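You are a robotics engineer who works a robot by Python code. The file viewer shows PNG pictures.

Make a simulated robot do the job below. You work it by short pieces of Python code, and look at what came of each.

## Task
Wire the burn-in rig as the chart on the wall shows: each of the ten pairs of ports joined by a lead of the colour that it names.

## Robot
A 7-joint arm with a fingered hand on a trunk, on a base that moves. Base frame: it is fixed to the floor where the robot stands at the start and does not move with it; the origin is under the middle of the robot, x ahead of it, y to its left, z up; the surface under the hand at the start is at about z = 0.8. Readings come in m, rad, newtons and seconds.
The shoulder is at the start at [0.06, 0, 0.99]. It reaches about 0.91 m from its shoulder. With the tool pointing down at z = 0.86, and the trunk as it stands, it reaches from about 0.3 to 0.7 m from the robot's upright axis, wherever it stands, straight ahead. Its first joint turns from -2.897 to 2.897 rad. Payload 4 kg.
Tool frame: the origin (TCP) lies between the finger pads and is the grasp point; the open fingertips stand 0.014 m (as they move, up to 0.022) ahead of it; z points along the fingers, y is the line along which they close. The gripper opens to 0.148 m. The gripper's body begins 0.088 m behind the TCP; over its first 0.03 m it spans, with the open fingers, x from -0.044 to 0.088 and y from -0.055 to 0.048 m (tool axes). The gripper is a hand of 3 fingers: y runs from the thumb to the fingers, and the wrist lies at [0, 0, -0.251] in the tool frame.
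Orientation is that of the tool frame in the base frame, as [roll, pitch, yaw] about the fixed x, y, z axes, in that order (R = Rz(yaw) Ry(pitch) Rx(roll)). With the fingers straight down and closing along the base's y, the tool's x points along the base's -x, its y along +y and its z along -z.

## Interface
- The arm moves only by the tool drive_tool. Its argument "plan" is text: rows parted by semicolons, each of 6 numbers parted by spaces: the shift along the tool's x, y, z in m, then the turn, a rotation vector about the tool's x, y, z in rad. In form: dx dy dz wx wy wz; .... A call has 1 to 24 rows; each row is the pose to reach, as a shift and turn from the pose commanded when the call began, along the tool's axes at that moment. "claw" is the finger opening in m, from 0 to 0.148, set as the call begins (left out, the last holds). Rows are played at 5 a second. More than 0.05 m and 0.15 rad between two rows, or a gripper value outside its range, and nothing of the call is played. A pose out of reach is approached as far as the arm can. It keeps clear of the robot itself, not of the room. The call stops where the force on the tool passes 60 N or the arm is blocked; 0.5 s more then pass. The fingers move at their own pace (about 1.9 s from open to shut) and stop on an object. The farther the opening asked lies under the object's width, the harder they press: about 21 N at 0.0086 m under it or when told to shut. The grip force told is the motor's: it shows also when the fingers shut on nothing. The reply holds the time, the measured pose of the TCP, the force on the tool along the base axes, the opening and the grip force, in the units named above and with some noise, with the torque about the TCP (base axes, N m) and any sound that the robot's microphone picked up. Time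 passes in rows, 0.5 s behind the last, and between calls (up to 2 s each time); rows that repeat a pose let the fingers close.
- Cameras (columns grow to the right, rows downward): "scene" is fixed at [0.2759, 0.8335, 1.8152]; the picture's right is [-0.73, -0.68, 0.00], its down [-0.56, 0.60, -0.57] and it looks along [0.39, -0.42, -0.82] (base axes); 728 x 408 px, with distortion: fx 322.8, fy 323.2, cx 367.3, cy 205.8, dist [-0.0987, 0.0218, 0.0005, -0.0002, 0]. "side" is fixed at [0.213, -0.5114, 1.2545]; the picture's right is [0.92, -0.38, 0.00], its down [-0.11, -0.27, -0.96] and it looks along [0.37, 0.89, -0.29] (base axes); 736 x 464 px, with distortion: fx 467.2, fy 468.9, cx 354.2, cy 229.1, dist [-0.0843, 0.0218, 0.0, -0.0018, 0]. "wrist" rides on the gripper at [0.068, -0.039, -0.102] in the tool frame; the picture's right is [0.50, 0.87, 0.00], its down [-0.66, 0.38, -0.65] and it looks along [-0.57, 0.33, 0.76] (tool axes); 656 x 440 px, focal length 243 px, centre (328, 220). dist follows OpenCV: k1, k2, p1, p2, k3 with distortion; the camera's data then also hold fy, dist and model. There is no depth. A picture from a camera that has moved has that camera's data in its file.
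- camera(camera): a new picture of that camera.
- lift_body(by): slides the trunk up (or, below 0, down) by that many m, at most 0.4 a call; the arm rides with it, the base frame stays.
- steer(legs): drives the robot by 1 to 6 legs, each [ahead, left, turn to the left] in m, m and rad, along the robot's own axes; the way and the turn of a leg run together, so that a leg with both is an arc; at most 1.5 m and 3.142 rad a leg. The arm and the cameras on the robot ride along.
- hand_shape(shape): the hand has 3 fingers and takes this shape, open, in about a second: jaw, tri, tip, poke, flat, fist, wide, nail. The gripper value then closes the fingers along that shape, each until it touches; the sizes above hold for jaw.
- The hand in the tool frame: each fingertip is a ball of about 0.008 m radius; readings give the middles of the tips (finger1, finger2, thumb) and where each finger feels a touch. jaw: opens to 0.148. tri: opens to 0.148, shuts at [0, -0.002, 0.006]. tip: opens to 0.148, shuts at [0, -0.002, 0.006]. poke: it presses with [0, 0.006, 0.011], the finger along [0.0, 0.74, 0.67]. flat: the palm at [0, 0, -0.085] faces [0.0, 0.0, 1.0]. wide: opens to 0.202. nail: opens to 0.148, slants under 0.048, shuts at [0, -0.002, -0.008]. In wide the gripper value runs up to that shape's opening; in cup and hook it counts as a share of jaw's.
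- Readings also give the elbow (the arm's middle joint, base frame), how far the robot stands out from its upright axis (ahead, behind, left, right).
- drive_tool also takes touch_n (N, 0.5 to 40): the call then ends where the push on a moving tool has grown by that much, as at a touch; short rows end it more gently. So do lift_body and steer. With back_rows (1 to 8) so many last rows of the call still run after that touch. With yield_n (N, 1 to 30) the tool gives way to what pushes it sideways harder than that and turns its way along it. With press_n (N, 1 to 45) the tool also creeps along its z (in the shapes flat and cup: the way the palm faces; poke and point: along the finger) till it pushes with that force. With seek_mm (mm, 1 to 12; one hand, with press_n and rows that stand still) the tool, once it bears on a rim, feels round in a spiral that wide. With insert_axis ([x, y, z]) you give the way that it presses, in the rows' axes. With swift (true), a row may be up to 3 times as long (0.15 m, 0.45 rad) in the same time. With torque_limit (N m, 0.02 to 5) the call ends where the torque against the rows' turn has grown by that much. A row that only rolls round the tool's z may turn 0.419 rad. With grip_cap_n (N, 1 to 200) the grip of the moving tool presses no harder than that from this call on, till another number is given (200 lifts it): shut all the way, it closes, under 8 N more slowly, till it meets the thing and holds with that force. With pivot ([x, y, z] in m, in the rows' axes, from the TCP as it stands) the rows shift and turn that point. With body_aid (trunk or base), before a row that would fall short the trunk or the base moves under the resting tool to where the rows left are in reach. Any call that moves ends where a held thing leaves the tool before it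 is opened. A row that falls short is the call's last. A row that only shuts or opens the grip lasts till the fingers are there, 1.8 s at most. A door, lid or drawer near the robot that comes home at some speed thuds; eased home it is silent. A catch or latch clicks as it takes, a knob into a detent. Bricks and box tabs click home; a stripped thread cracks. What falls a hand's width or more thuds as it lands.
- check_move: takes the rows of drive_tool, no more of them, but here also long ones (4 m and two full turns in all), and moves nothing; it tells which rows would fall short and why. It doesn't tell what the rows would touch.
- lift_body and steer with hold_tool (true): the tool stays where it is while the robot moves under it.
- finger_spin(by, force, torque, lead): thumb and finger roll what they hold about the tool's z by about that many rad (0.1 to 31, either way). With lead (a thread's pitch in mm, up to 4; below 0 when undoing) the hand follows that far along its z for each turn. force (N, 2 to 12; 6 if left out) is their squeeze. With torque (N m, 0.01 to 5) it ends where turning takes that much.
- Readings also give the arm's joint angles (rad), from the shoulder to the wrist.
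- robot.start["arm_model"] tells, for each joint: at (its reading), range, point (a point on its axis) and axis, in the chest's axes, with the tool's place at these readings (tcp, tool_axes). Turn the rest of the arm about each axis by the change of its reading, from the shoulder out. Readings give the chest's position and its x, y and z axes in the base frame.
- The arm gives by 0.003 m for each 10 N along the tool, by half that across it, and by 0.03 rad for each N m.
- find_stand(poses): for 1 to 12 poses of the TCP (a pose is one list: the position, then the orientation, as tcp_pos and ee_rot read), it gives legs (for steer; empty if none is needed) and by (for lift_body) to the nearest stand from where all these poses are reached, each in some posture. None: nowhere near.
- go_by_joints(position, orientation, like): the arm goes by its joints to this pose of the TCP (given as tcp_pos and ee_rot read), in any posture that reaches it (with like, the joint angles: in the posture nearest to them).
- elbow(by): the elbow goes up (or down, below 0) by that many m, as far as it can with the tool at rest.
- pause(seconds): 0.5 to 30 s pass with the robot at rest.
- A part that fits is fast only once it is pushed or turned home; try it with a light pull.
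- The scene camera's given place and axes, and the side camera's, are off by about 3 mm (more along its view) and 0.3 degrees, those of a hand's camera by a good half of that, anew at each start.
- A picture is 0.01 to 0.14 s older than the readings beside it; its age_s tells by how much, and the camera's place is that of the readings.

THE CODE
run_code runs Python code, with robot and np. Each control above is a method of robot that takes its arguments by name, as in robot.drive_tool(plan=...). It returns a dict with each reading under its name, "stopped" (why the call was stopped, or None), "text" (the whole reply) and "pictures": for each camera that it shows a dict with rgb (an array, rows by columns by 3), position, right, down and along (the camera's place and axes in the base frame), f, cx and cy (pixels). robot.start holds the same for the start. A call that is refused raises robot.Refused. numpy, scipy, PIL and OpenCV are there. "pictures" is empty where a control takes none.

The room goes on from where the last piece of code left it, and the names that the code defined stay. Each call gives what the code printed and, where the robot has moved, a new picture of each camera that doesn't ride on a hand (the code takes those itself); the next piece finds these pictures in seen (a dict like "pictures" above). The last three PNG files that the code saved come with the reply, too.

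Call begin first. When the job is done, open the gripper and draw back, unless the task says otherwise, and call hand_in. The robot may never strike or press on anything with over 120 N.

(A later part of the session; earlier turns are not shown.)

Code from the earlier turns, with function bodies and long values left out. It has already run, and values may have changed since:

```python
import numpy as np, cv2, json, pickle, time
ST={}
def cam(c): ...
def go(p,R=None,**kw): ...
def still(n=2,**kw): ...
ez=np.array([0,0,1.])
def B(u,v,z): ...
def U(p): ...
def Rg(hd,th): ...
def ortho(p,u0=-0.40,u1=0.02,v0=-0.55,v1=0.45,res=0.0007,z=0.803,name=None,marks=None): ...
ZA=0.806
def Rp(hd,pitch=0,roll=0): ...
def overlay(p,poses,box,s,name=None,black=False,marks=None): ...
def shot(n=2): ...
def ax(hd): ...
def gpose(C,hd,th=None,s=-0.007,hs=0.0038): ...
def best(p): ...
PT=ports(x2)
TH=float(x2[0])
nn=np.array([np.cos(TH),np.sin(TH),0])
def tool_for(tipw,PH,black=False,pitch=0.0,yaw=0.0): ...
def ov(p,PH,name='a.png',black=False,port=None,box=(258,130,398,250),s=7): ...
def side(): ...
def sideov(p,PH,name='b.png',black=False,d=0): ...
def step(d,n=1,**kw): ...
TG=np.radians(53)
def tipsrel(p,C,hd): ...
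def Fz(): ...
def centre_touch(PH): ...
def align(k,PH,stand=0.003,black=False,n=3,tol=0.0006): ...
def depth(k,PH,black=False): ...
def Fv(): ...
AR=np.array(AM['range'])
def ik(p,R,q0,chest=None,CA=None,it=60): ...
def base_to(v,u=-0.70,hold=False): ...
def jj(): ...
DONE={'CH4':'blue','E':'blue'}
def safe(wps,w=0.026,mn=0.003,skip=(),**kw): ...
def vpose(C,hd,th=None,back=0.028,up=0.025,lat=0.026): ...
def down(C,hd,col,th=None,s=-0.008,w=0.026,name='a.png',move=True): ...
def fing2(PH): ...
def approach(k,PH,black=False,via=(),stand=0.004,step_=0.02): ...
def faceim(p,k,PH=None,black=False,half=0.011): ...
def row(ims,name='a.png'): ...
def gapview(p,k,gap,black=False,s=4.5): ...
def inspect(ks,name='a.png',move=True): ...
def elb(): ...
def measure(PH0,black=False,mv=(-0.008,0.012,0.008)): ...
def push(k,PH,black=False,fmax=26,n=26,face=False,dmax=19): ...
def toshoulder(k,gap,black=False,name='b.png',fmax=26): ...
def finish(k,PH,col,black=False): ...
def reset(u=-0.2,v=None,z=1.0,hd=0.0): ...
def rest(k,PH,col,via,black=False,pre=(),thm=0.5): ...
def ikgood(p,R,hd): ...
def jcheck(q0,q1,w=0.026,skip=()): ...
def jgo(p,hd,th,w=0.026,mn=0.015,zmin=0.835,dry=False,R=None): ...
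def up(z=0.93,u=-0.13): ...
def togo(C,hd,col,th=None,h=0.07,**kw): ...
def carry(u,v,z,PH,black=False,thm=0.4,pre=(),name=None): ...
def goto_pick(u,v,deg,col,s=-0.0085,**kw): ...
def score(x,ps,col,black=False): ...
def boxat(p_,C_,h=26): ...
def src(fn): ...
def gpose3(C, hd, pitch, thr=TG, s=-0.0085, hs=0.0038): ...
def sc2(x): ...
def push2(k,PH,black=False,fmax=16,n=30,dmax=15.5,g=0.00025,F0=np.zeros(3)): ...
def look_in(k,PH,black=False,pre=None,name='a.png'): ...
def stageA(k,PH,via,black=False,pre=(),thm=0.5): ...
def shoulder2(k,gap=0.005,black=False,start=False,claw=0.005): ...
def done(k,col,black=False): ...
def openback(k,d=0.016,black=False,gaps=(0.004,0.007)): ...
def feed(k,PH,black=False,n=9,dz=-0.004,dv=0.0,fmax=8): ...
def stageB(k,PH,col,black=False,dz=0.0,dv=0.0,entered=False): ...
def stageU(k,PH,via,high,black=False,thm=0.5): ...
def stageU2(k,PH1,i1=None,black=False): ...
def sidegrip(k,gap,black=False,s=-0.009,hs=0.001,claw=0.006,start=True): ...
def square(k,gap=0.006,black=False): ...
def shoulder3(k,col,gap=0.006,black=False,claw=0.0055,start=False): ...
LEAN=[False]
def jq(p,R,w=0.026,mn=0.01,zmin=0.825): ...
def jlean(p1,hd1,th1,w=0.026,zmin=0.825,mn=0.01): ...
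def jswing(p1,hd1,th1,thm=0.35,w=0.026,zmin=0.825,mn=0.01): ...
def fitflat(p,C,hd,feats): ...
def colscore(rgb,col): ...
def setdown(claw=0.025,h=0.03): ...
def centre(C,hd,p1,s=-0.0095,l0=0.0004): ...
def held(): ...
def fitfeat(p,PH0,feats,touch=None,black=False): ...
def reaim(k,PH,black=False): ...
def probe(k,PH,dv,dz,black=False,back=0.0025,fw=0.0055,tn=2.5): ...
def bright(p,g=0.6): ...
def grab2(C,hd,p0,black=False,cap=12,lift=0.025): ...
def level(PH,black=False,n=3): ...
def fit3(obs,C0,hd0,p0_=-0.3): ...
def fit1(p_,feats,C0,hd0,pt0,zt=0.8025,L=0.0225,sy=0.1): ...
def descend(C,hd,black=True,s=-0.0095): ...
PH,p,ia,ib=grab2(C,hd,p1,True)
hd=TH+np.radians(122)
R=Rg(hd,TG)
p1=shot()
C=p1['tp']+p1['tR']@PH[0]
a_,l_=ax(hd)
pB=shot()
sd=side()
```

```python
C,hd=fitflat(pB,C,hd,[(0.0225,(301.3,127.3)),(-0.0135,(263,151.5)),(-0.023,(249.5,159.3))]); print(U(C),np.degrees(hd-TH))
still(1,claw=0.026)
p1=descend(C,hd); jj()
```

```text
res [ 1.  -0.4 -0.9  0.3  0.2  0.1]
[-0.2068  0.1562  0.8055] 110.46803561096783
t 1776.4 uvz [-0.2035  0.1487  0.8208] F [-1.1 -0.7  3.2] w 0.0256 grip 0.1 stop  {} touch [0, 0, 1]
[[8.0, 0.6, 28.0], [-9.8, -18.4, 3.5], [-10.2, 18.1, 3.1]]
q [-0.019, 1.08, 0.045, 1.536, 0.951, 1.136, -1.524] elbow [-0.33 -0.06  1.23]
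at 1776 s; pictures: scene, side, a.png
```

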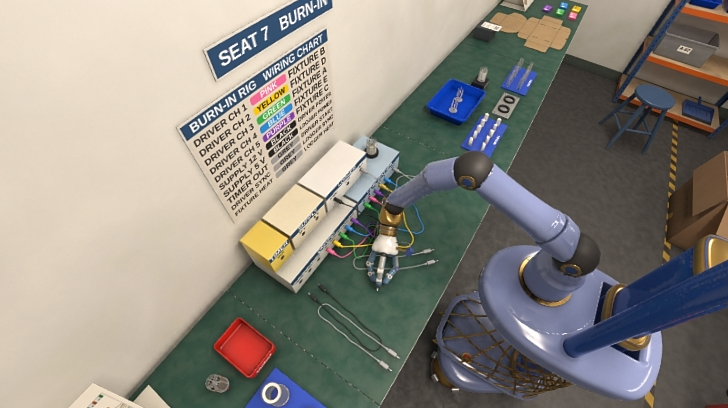

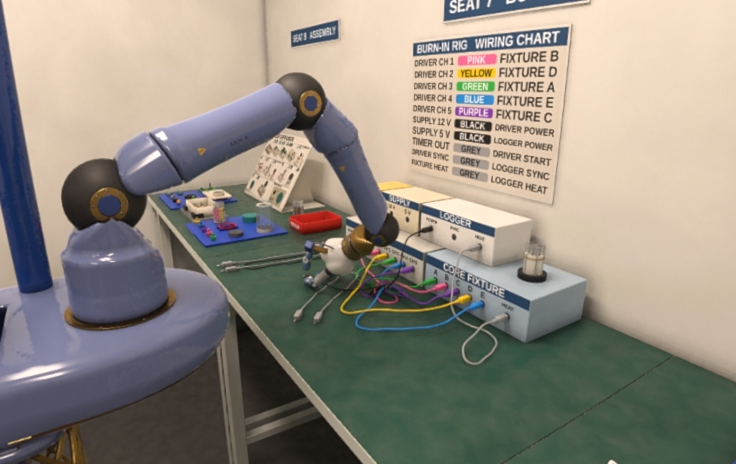

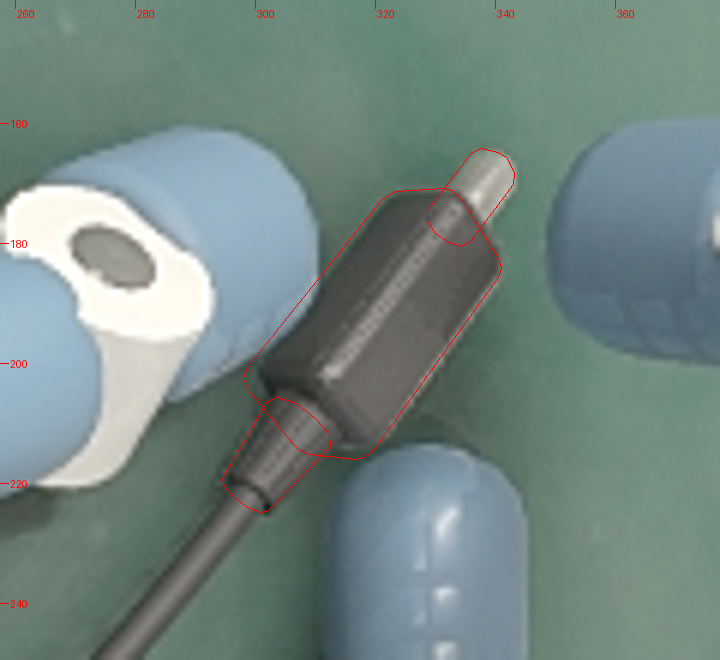

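```python
def grab2(C,hd,p0,black=False,cap=12,lift=0.025,dzp=0.0025):
    t0=(ST['p'][2]+p0['tp'][2])/2; PH=(p0['tR'].T@(C-p0['tp']),p0['tR'].T@Rp(hd))
    still(3,claw=0.018,grip_cap_n=cap)
    for i in range(5):
        if Fz()>4: break
        step(-ez*0.001,1); still(2)
    step(-ez*dzp,3,claw=0.0); still(4); p=shot(); dz=best(p)[2]-t0
    PH=(PH[0]-PH[1][:,2]*dz,PH[1]); fing2(PH); ia=ov(bright(p),PH,None,black,s=5)
    step(ez*lift,5); still(2); PH=centre_touch(PH); fing2(PH); p=shot(0)
    return PH,p,ia,ov(bright(p),PH,None,black,s=5)
PH,p,ia,ib=grab2(C,hd,p1,True)
row([ia,ib],'b.png')
```

```text
w 0.0145 grip 12.6 F [-0.1 -0.2  7.9] tips [[-5.9, -0.4, 14.2], [-7.4, -12.0, 3.9], [-8.9, 10.8, 3.6]] touch [[-0.7, -1.3, 6.8], [-8.2, -6.5, 3.5], [-8.0, 5.1, 1.8]]
pinch at [-8.7  0.8  2.3]
w 0.0149 grip 5.0 F [-0.1  0.1 -0.3] tips [[-3.1, -0.3, 15.7], [-8.4, -11.6, 2.6], [-8.5, 10.8, 2.1]] touch [None, [-8.2, -5.5, 2.7], [-9.2, 5.7, 1.7]]
at 1786 s; pictures: scene, side, b.png
```

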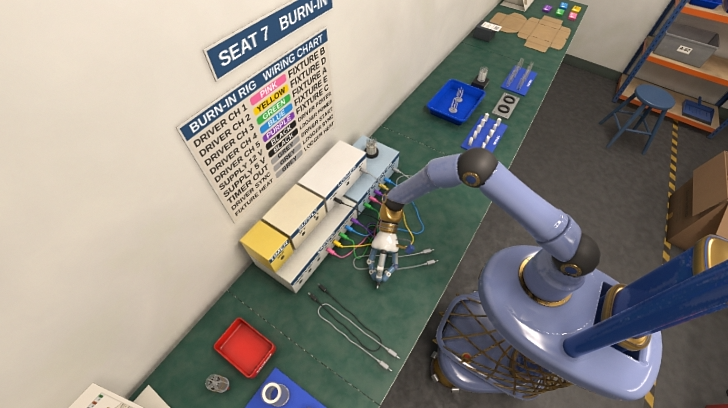

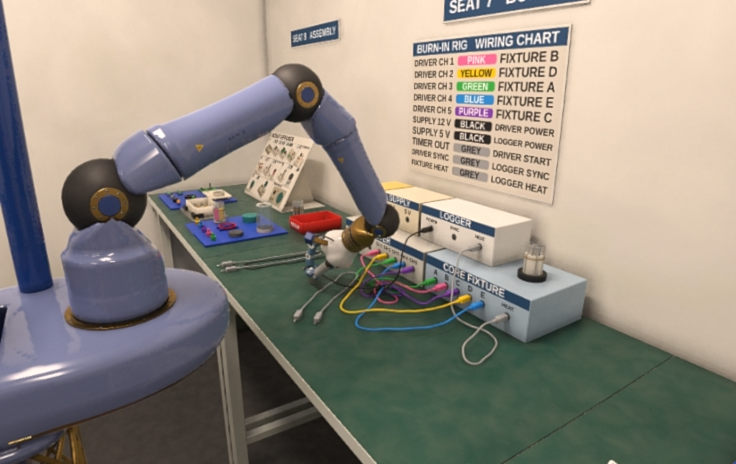

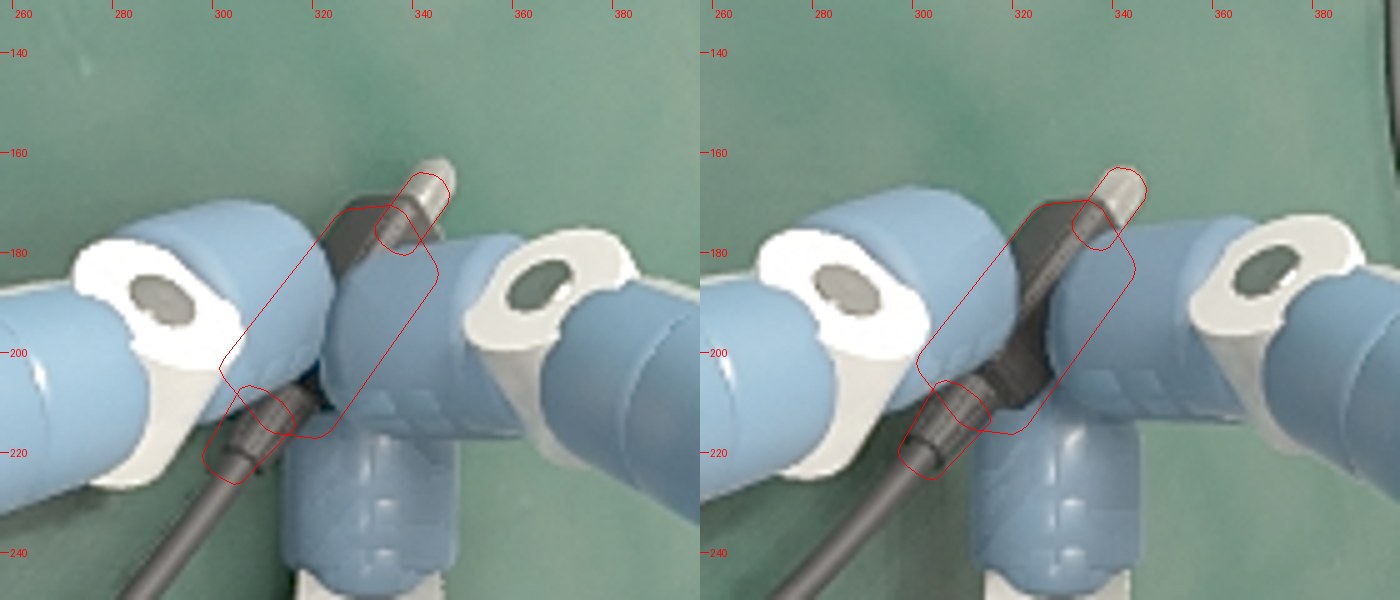

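```python
step(0.035*ez+0.01*nn,4)
def turn_home(P,PH):
    try: jswing(P,TH,TG,0.5,w=0.014)
    except robot.Refused as e:
        print('refused'); jj()
        jgo((ST['p']+P)/2+0.01*ez,TH,0.28,w=0.014); jgo(P,TH,TG,w=0.014)
    fing2(PH); jj(); assert held()
turn_home(B(-0.12,0.12,0.90),PH)
G,R=tool_for(PT['5V']-0.012*nn,PH,True)
for P_ in (G-0.075*nn+0.005*ez,G-0.04*nn+0.008*ez,G-0.015*nn+0.003*ez,G):
    safe([(P_,R)],w=0.014,step=0.008,astep=0.06); print(Fv(),held())
    if np.linalg.norm(Fv())>3: break
still(2); fing2(PH)
p=shot(0); row([ov(bright(p),PH,None,True,'5V',box=(280,135,375,245),s=7)],'a.png'); sideov(p,PH,'b.png',True); jj()
```

```text
w 0.0157 grip 6.0 F [ 0.4 -1.1 -0.1] tips [[-3.4, -1.2, 15.3], [-9.0, -12.6, 1.6], [-8.5, 10.8, 2.1]] touch [None, [-9.5, -5.7, 2.1], [-9.5, 4.8, 2.3]]
q [-0.543, 0.67, -0.019, 2.159, 0.703, -0.663, 0.808] elbow [-0.44  0.05  1.35]
[-0.1  0.3  0.3] True
[-0.2 -0.5 -0.4] True
[-0.6 -0.7 -0.2] True
[-0.2 -0.1  0.2] True
w 0.0158 grip 5.6 F [-0.2 -0.5 -0.4] tips [[-3.4, -1.2, 15.3], [-9.0, -12.6, 1.6], [-8.5, 10.8, 2.1]] touch [None, [-9.8, -6.5, 1.7], [-8.6, 5.6, 1.6]]
q [-0.511, 0.789, -0.169, 1.702, 0.862, -0.319, 0.548] elbow [-0.41  0.05  1.32]
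at 1801 s; pictures: scene, side, a.png, b.png
```

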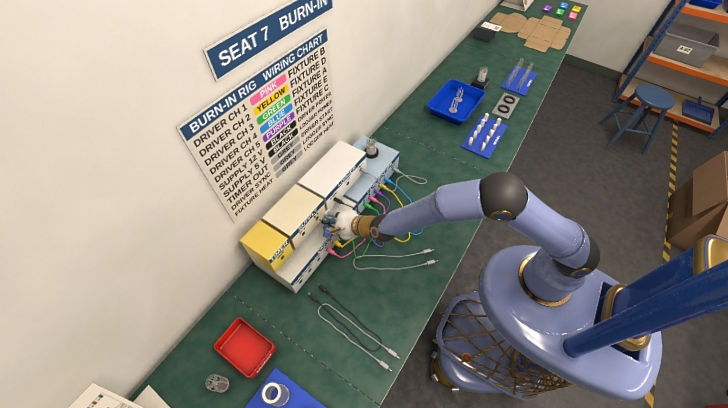

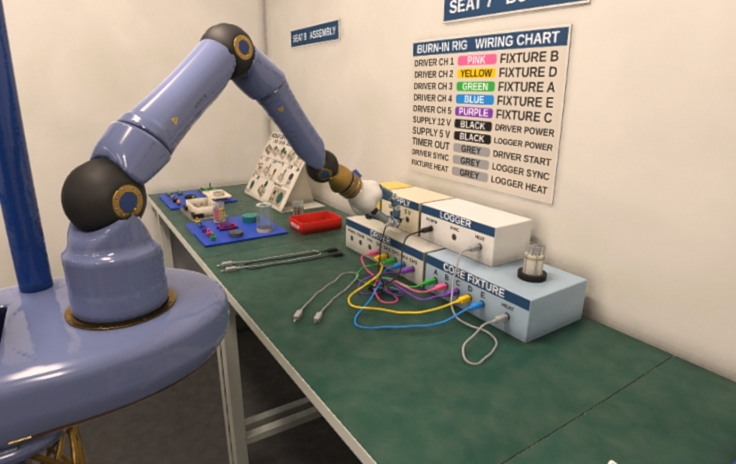

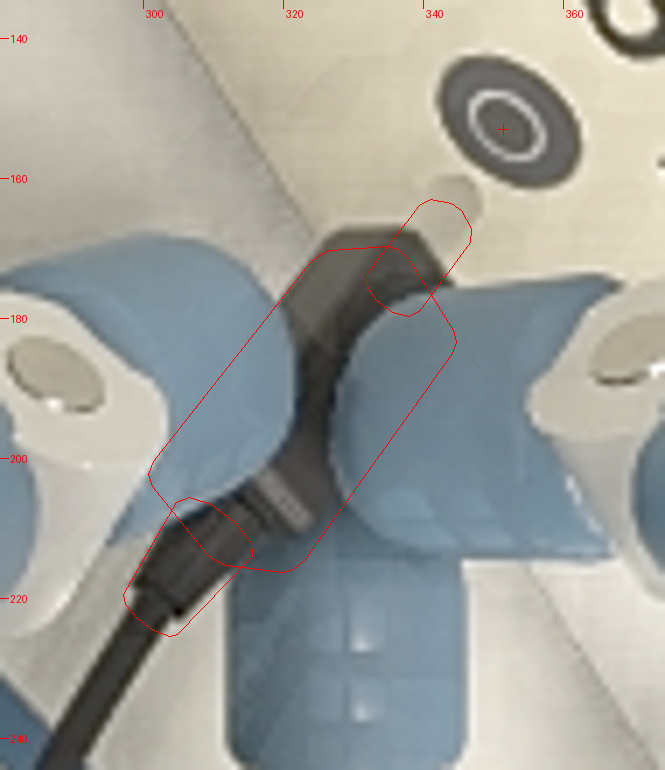

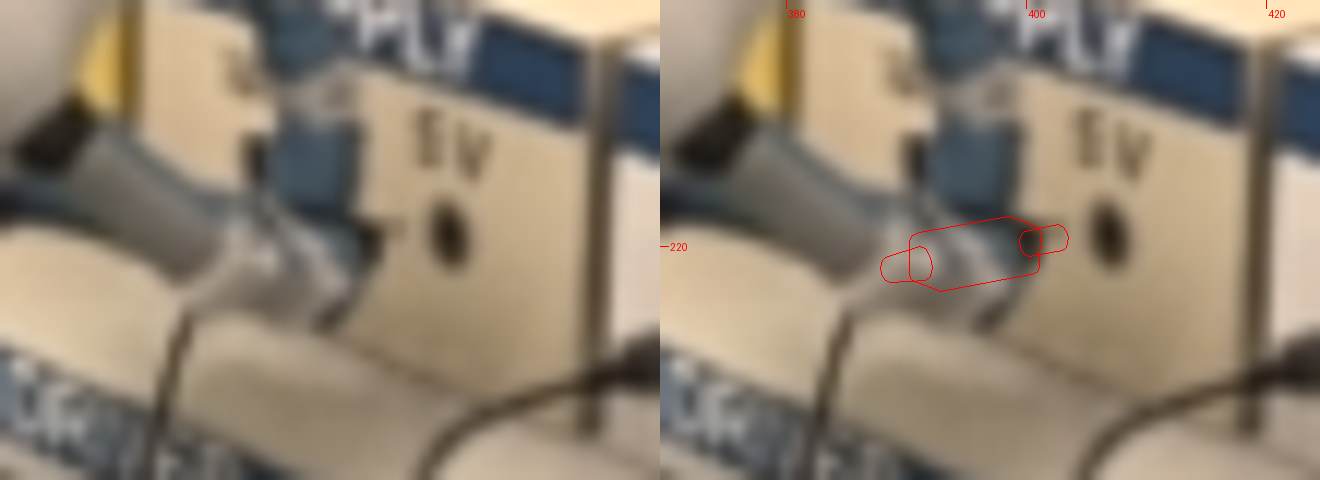

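```python
PH1=fitfeat(p,PH,[(0.0225,(344.5,163.7)),(-0.0135,(312.3,207)),(-0.023,(302,220))],black=True)
def touch1(k,PH,black=True):
    G,R=tool_for(PT[k]-0.006*nn,PH,black); go(G,R,step=0.004,astep=0.04,quiet=True)
    align(k,PH,0.003,black,n=4)
    p=shot(); i0=faceim(p,k,PH,black)
    r=step(nn*0.007,10,touch_n=2.5); still(2); p=shot(0); print(bool(r['stopped']),depth(k,PH,black),Fv())
    row([i0.resize((605,605)),faceim(p,k,PH,black).resize((605,605)),ov(bright(p),PH,None,black,k,box=(290,130,385,240),s=5.5)]); fing2(PH); return p
p=touch1('5V',PH1)
```

```text
d [1.8 0.4 0.1] [1.5 2.2] res [ 0.1  0.1 -0.4  0.1  0.4 -0.1  0.2 -0.1  0.4  0.2  0.2] axis yaw,pitch [1.7 2.6] tip [0.0494 0.1202 0.9282]
port seen off [ 0.   0.2 -0.1] tip err [-2.5  1.6  0.5]
port seen off [-0.  -1.1 -0.2] tip err [-1.  -1.1 -0.8]
port seen off [0.  1.9 1.7] tip err [0.8 1.1 0.5]
port seen off [ 0.  -0.3  0.7] tip err [-0.3  0.5  0.1]
True 2.3258956294824227 [-1.  -0.4 -0.2]
w 0.0138 grip 8.1 F [-1.  -0.4 -0.2] tips [[-6.9, -1.4, 12.7], [-10.8, -12.6, 3.9], [-10.5, 10.4, 3.4]] touch [[-4.9, -2.7, 6.0], [-10.9, -6.9, 3.3], [-10.8, 5.2, 3.4]]
at 1809 s; pictures: scene, side, a.png
```

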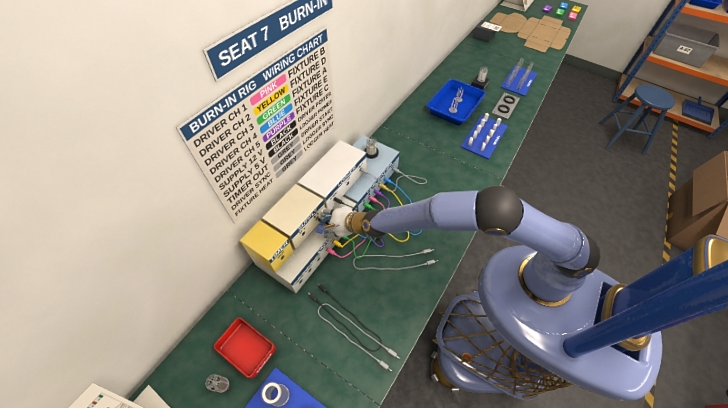

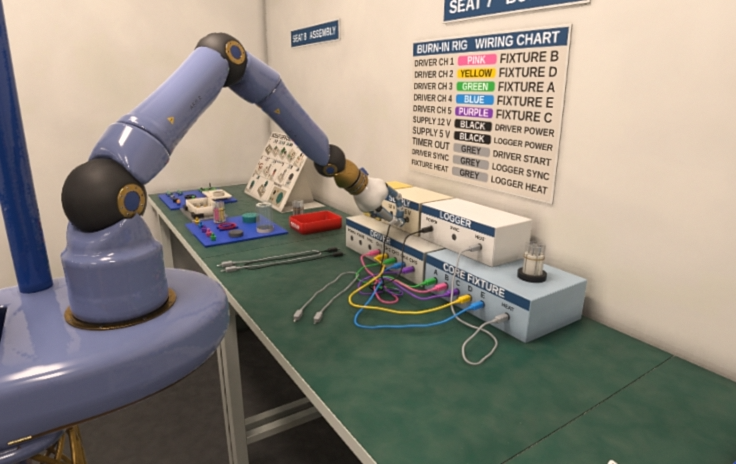

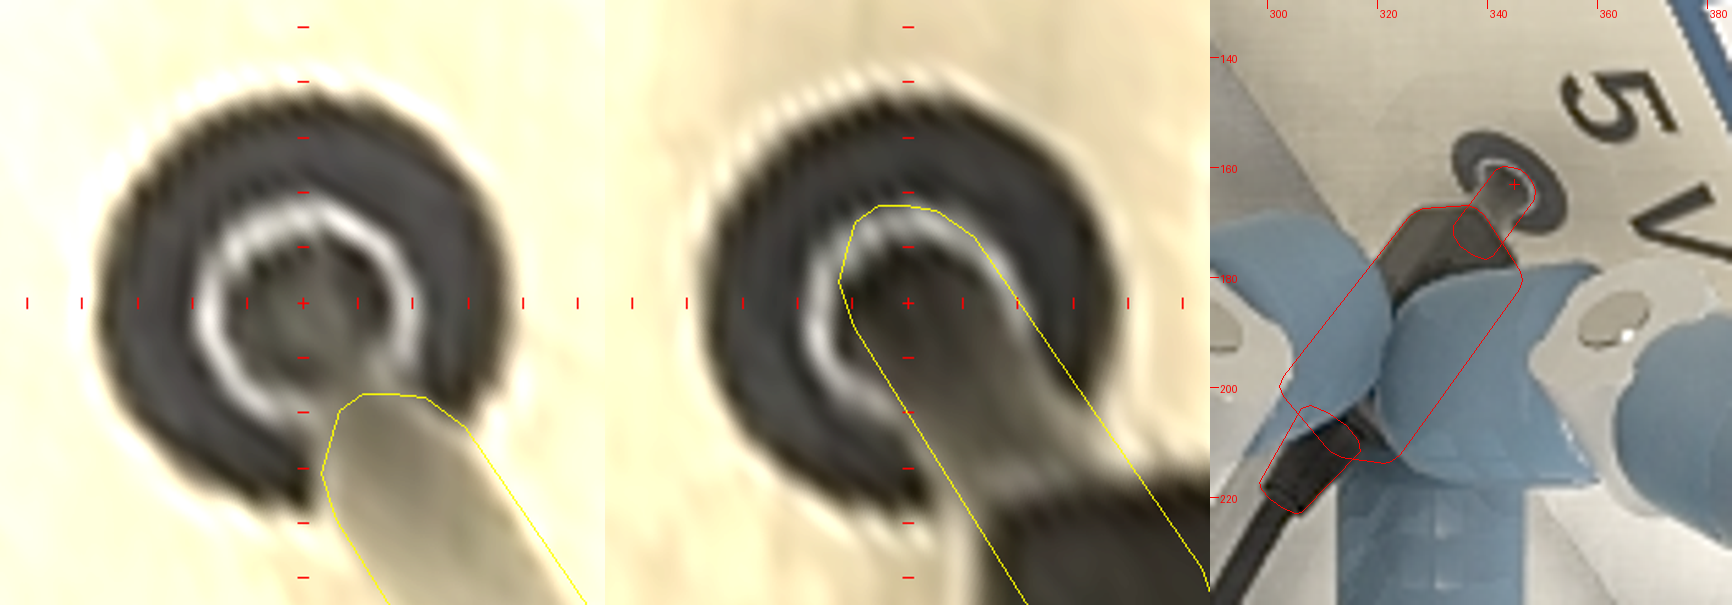

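```python
def pushblack(k,PH):
    for i in range(4):
        r=step(0.0012*nn,1); print(round(depth(k,PH,True),1),Fv(),r.get('heard'))
        if -Fv()[0]>7: break
    res=push2(k,PH,True,fmax=14.5,dmax=13.5,g=0.00015)
    if res=='snap': done(k,'black',True)
    else:
        p=shot(); row([ov(bright(p),PH,None,True,k,box=(290,130,385,240),s=5),gapview(bright(p),k,0.005,True,s=5.5)]); fing2(PH)
    return res
print(pushblack('5V',PH1))
```

```text
2.7 [-2.8 -0.8 -0.1] None
1.9 [-3.8 -0.3  1.2] None
2.5 [-5.7 -1.4  0. ] None
4.7 [-5.3 -1.6  1.3] None
snap 5.0:-5,-0.0,1.6 | 4.7:-8,-0.2,2.0 | 4.8:-7,-0.4,1.4 | 3.9:-8,-0.1,0.6 | 4.3:-10,-0.3,1.7 | 4.3:-10,-0.3,1.1 | 6.4:-11,-1.0,1.7 | 7.4:-10,-0.3,2.4 | 7.8:-12,-1.2,2.8 | 9.0:-8,-0.3,1.8 [snap] w 0.0135
t 1819.3 uvz [0.0284 0.1159 0.9396] F [ 0.6  0.6 -1.2] w 0.0222 grip 0.0 stop  {} touch []
t 1820.6 uvz [0.0186 0.1164 0.9601] F [1.1 0.  1.1] w 0.0225 grip 0.0 stop  {} touch []
snap
at 1822 s; pictures: scene, side, a.png
```

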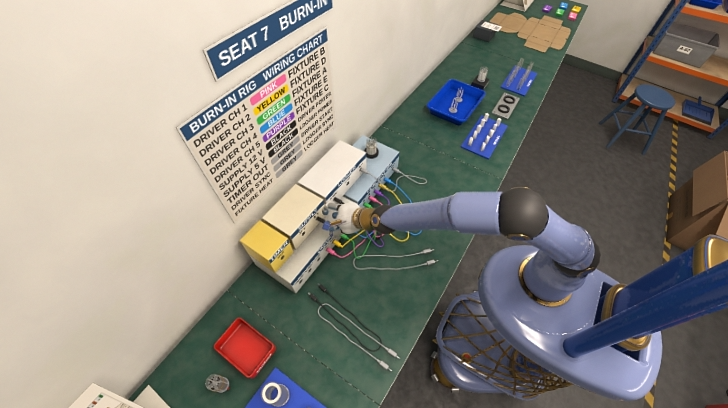

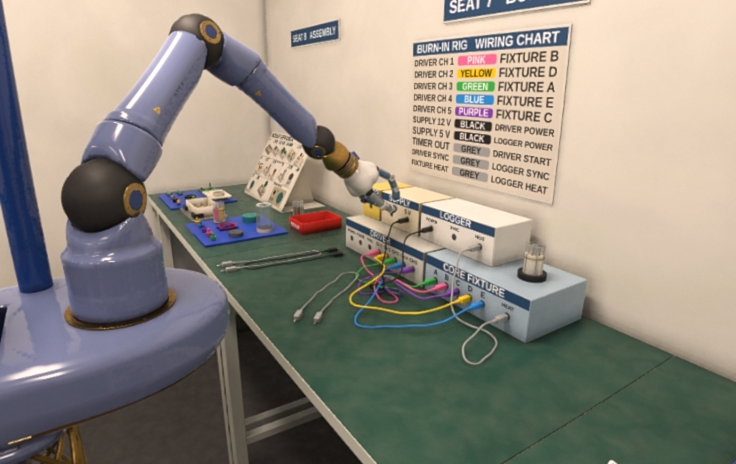

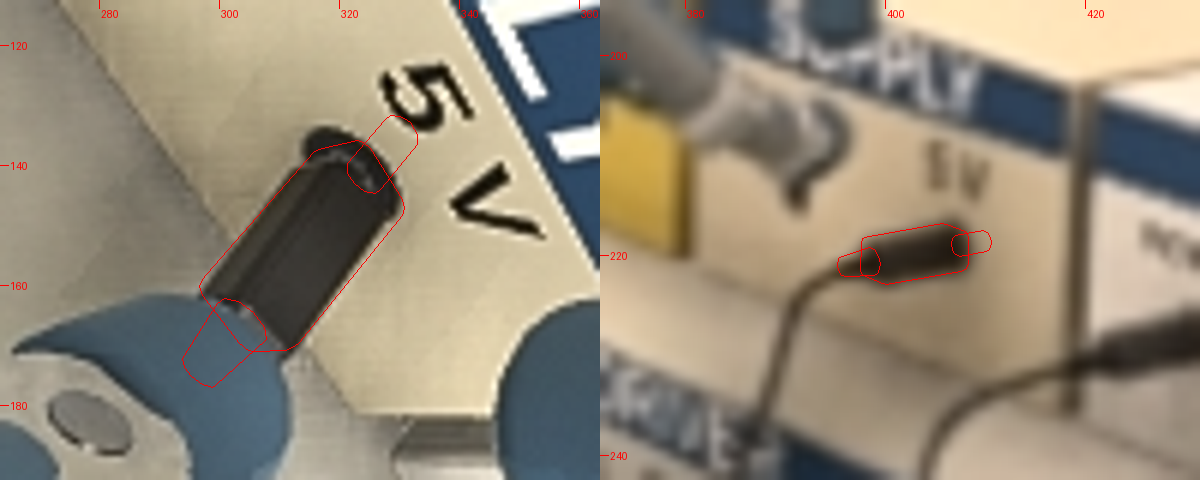

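```python
still(1,grip_cap_n=200)
safe([(B(-0.08,0.12,1.0),ST['R'])])
jgo(B(-0.16,0.10,0.97),TH,TG); jj()
base_to(0.10)
print(AR.T)
ortho(cam('scene'),name='a.png',v0=-0.5,v1=0.42)
Cb=B(-0.315,-0.004,ZA); hb=TH+np.radians(-135)
Pv,Rv=vpose(Cb,hb)
q=np.array(ST['r']['joint angles']); P0=ST['p'].copy()
for f_ in np.linspace(0,1,7):
    P_=(1-f_)*P0+f_*(Pv+0.07*ez)
    q,e=ik(P_,Rg(TH+f_*(hb-TH),TG),q,it=150); print(q.round(2),round(e,4))
q,e=ik(*gpose(Cb,hb),q,it=150); print(q.round(2),round(e,4))
```

```text
q [-0.546, 0.4, -0.007, 2.328, 0.826, -0.602, 0.668] elbow [-0.5   0.01  1.4 ]
base (array([-0.701,  0.104]), 0.174) None
[[-2.8623 -1.4661 -2.5656  0.0349 -2.8623 -2.0071 -3.002 ]
 [ 2.8623  2.0595  2.5656  2.5656  2.8623  2.0071  3.002 ]]
[-0.55  0.4  -0.01  2.32  0.84 -0.6   0.66] 0.0
[-0.65  0.45 -0.01  2.28  1.4  -0.78  0.53] 0.0
[-0.67  0.53 -0.01  2.17  1.8  -0.95  0.49] 0.0
[-0.62  0.61 -0.01  2.04  2.09 -1.1   0.51] 0.0
[-0.5   0.68 -0.01  1.92  2.32 -1.24  0.55] 0.0
[-0.34  0.75 -0.01  1.82  2.5  -1.35  0.62] 0.0
[-0.14  0.81 -0.01  1.74  2.65 -1.43  0.7 ] 0.0
[-0.07  1.03 -0.02  1.69  2.57 -1.26  0.75] 0.0
at 1826 s; pictures: scene, side, a.png
```

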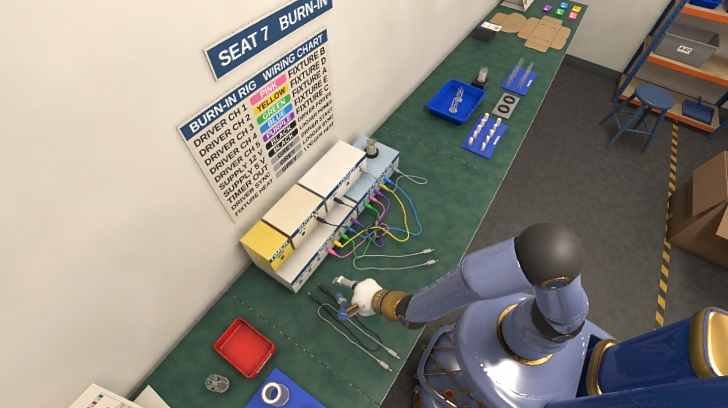

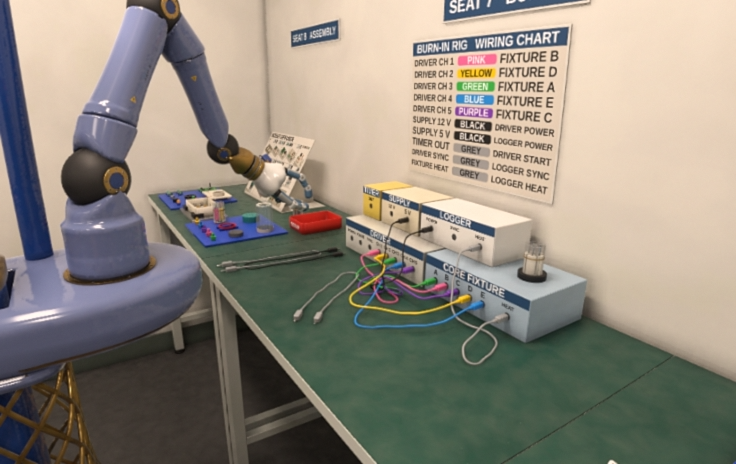

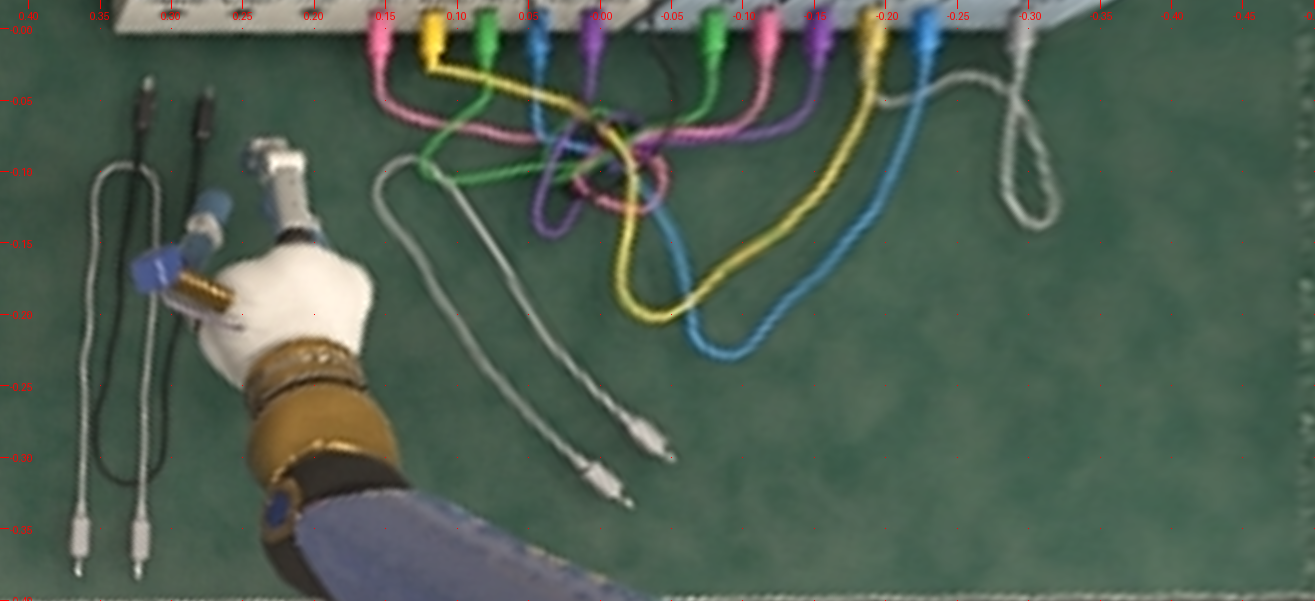

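```python
ortho(cam('scene'),name='a.png',v0=-0.5,v1=0.42)
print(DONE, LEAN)
for f in (goto_pick,grab2,stageA,stageB,turn_home,centre): 
    print(src(f))
```

```text
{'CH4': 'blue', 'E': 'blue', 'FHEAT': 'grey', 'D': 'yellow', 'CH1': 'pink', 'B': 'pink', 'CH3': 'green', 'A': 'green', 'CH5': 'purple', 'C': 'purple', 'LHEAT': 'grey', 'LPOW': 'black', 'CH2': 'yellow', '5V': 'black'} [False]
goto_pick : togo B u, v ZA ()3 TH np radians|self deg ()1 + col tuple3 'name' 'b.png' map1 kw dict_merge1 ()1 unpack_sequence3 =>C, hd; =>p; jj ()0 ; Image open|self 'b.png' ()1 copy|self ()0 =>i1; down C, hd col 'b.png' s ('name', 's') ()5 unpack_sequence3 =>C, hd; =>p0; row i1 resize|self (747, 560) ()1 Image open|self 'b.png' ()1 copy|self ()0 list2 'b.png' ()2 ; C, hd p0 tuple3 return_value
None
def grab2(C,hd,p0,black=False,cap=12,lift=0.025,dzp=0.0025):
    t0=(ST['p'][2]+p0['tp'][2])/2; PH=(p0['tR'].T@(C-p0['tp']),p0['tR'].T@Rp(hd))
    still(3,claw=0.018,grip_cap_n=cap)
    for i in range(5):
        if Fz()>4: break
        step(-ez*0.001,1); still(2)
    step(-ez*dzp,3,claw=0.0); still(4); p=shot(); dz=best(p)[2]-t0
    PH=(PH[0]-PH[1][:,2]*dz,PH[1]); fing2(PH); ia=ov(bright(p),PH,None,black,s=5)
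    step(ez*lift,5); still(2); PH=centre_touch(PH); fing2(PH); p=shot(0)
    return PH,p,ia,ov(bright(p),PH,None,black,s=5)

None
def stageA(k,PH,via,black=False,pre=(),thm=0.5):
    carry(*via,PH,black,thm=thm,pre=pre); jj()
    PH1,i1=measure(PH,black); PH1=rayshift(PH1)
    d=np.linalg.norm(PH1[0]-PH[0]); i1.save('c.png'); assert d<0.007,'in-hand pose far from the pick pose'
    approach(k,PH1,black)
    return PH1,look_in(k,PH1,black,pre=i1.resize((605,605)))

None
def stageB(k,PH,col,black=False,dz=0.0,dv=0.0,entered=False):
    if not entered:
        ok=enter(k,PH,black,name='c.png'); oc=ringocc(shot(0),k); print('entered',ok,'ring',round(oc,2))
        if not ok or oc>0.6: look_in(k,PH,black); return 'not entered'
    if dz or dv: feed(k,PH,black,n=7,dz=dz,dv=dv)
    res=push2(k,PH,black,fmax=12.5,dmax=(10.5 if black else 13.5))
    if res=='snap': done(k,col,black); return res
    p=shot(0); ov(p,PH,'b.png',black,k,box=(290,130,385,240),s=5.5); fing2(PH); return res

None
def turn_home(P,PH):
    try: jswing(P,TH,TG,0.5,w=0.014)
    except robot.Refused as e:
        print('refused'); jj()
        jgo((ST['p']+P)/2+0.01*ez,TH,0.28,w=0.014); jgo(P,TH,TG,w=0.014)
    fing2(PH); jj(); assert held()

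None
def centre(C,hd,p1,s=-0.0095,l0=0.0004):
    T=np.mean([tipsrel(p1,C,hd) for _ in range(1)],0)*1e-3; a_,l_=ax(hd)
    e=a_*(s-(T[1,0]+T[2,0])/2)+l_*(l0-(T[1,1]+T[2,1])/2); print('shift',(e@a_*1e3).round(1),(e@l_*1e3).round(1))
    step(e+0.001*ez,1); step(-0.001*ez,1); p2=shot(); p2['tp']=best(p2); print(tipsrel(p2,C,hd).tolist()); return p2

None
at 1826 s; pictures: a.png
```

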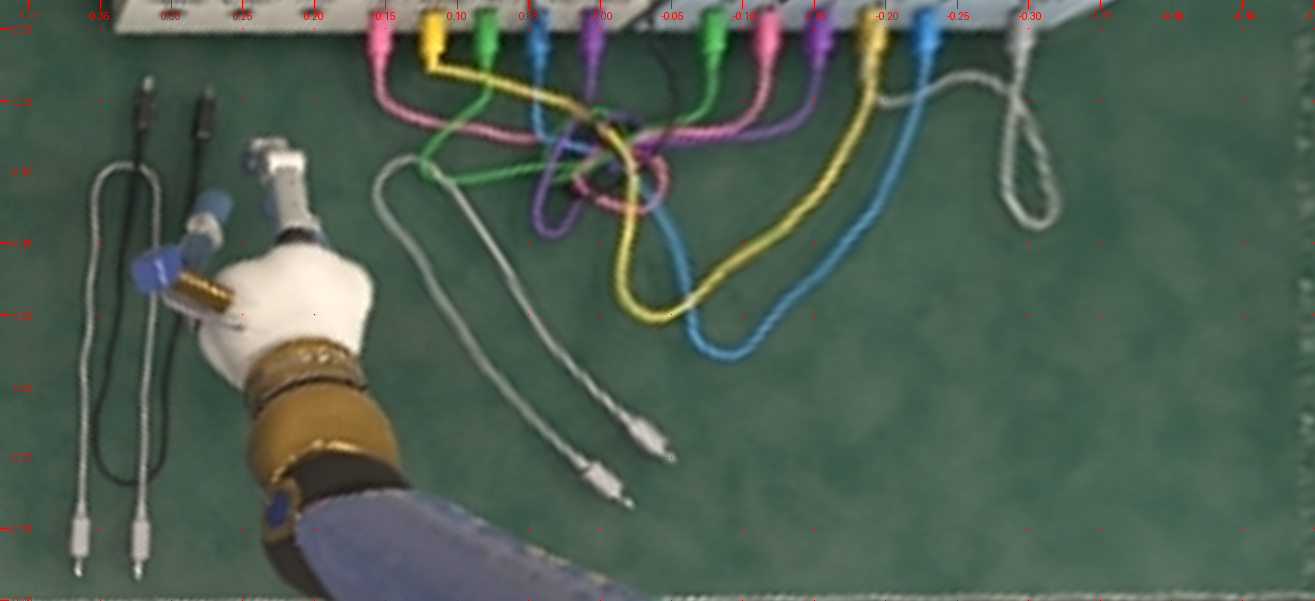

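```python
for f in (togo,down,jswing,jgo,jq,carry,approach,measure,up,inspect,stageU,stageU2,touch1,pushblack,done,setdown,descend,base_to): 
    src(f)
```

```text
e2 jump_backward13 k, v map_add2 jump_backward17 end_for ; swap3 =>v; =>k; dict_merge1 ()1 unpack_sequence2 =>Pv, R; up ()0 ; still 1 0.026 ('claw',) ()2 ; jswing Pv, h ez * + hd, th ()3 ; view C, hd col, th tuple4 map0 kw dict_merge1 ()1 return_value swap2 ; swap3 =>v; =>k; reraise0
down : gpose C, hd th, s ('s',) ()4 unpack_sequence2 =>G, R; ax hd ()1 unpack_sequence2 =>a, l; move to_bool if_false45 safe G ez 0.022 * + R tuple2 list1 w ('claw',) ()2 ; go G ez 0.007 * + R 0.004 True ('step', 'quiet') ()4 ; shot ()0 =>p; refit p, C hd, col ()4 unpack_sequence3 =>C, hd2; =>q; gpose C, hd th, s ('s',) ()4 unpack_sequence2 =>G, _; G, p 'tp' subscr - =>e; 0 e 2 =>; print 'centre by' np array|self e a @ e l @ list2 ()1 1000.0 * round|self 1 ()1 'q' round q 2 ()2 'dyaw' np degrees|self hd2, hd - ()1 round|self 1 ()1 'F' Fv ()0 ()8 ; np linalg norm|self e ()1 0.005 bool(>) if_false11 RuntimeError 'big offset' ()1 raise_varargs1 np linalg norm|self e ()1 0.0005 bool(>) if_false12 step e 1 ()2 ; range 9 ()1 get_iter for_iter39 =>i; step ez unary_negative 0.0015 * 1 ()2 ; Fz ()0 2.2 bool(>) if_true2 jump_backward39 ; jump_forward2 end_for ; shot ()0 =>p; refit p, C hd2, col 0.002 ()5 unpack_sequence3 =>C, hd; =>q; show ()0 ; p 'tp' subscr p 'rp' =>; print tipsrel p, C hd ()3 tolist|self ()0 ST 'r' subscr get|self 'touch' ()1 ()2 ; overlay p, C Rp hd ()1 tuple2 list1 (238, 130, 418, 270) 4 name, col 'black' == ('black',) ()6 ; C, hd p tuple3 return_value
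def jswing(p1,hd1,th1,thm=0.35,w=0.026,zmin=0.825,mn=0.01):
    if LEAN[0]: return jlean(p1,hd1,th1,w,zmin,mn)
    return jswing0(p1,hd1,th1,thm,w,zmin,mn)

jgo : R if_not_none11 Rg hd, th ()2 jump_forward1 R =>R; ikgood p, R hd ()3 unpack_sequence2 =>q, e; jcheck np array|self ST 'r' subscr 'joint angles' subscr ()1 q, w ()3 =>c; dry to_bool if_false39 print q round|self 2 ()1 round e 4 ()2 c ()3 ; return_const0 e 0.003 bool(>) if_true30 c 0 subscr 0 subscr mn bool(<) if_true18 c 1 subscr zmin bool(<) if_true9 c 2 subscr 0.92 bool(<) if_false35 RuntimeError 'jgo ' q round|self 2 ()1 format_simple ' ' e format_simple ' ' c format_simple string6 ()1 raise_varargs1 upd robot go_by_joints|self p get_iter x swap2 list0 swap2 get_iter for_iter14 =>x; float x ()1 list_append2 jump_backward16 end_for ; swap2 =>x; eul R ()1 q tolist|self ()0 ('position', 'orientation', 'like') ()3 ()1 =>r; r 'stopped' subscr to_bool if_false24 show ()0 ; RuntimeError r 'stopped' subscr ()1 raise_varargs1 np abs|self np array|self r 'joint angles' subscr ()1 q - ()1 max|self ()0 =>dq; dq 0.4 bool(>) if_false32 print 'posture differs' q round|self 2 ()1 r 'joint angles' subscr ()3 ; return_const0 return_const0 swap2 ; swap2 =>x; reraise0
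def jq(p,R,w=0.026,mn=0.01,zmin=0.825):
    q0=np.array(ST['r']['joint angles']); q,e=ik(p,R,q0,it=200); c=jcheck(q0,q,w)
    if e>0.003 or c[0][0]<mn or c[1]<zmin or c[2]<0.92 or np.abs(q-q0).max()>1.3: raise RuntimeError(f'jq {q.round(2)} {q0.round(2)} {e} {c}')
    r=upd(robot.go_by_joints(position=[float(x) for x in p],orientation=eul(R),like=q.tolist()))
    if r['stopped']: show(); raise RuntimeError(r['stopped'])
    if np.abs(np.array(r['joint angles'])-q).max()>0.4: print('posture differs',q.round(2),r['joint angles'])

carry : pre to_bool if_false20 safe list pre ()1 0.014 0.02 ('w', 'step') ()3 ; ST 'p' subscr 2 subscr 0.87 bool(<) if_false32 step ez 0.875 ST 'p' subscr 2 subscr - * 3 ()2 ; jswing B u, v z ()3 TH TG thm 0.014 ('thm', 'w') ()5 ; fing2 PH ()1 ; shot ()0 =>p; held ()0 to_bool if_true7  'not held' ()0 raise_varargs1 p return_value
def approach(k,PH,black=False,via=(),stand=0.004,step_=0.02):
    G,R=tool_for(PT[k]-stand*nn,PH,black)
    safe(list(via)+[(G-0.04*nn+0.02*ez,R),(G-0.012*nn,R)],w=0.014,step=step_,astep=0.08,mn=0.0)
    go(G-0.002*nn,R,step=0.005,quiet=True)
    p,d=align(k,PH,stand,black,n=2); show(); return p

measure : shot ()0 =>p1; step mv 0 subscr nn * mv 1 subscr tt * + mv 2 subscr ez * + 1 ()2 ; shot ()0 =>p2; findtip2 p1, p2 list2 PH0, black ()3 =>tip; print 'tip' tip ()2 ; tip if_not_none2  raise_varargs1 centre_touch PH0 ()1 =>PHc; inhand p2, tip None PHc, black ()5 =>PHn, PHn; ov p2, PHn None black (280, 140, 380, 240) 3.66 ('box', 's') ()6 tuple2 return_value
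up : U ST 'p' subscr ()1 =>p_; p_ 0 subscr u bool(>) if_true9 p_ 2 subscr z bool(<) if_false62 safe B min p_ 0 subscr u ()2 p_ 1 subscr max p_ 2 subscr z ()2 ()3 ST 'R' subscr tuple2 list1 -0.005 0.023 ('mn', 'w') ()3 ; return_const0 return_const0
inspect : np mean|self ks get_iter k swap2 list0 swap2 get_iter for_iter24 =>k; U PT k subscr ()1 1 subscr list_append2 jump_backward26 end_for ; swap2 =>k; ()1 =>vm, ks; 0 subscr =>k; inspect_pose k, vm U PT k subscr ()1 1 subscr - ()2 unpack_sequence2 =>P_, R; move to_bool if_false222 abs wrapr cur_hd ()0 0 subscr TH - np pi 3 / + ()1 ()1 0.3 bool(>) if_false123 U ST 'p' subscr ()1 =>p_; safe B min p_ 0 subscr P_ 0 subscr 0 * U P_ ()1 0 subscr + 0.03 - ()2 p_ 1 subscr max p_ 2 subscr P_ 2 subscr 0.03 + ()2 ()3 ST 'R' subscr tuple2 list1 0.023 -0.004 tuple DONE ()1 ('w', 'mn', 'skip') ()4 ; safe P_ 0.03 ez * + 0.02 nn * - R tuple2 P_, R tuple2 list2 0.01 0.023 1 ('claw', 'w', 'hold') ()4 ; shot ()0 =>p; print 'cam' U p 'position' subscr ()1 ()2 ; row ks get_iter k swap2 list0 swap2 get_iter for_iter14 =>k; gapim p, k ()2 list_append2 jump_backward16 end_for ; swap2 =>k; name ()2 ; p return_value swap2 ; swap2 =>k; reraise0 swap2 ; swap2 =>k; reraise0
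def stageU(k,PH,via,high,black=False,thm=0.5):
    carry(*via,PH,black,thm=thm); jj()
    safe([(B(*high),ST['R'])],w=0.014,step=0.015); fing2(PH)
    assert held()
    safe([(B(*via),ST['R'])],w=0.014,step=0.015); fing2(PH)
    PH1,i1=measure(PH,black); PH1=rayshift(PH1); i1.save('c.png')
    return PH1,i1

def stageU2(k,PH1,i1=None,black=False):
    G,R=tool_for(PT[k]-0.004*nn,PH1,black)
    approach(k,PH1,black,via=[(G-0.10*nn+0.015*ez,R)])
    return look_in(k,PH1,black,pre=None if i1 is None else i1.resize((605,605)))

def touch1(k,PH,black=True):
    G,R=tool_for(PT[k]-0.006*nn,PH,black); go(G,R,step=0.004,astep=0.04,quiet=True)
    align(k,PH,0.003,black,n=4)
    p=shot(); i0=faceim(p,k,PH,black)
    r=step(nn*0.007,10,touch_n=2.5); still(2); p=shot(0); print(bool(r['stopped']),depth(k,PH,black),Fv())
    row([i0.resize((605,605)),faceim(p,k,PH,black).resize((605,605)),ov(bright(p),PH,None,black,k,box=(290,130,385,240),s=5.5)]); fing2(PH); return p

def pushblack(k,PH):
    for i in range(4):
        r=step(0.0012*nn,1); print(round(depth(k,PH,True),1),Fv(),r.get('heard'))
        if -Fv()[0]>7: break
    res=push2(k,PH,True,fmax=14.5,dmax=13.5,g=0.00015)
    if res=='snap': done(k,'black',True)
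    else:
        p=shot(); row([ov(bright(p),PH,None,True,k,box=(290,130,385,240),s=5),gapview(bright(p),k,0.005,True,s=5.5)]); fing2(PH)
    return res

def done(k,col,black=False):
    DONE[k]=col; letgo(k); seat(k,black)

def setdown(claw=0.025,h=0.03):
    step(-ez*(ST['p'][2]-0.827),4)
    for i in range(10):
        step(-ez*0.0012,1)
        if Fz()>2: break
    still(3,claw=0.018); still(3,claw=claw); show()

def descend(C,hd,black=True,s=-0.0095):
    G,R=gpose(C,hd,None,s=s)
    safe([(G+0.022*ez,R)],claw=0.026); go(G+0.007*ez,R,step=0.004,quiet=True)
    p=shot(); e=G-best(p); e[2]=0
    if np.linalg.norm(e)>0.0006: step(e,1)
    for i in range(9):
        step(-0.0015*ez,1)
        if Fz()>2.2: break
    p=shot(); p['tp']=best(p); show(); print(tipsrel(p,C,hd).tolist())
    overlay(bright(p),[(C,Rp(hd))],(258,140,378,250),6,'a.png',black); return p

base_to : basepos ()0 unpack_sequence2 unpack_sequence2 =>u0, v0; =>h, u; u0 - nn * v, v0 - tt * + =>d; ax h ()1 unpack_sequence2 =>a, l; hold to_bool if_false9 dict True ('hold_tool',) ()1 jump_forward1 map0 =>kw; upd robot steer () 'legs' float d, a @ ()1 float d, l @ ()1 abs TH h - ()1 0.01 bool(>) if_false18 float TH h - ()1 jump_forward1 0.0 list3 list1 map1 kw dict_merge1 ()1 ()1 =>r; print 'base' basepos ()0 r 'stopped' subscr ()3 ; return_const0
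at 1826 s; pictures: none, as the robot has not moved
```

```python
LEAN[0]=True
C,hd,p0=goto_pick(-0.315,-0.004,-135,'grey')
```

```text
fit [-0.3162 -0.0045  0.806 ] -125.9 q 0.83
q [-0.136, 0.97, 0.007, 1.689, 2.634, -1.337, 0.766] elbow [-0.34  0.15  1.27]
centre by [1.1 0.1] q 0.65 dyaw -5.7 F [-0.1 -0.2 -0. ]
t 1840.5 uvz [-0.3111  0.0015  0.8202] F [-0.1 -1.1  3. ] w 0.0268 grip 0.0 stop  {} touch [0, 1, 1]
[[10.0, -0.3, 26.7], [-7.9, -19.2, 1.7], [-10.8, 17.0, 2.5]] [None, [-0.0253, 0.0104, 0.0113], [-0.0051, -0.0222, 0.0137]]
at 1840 s; pictures: scene, side, b.png
```

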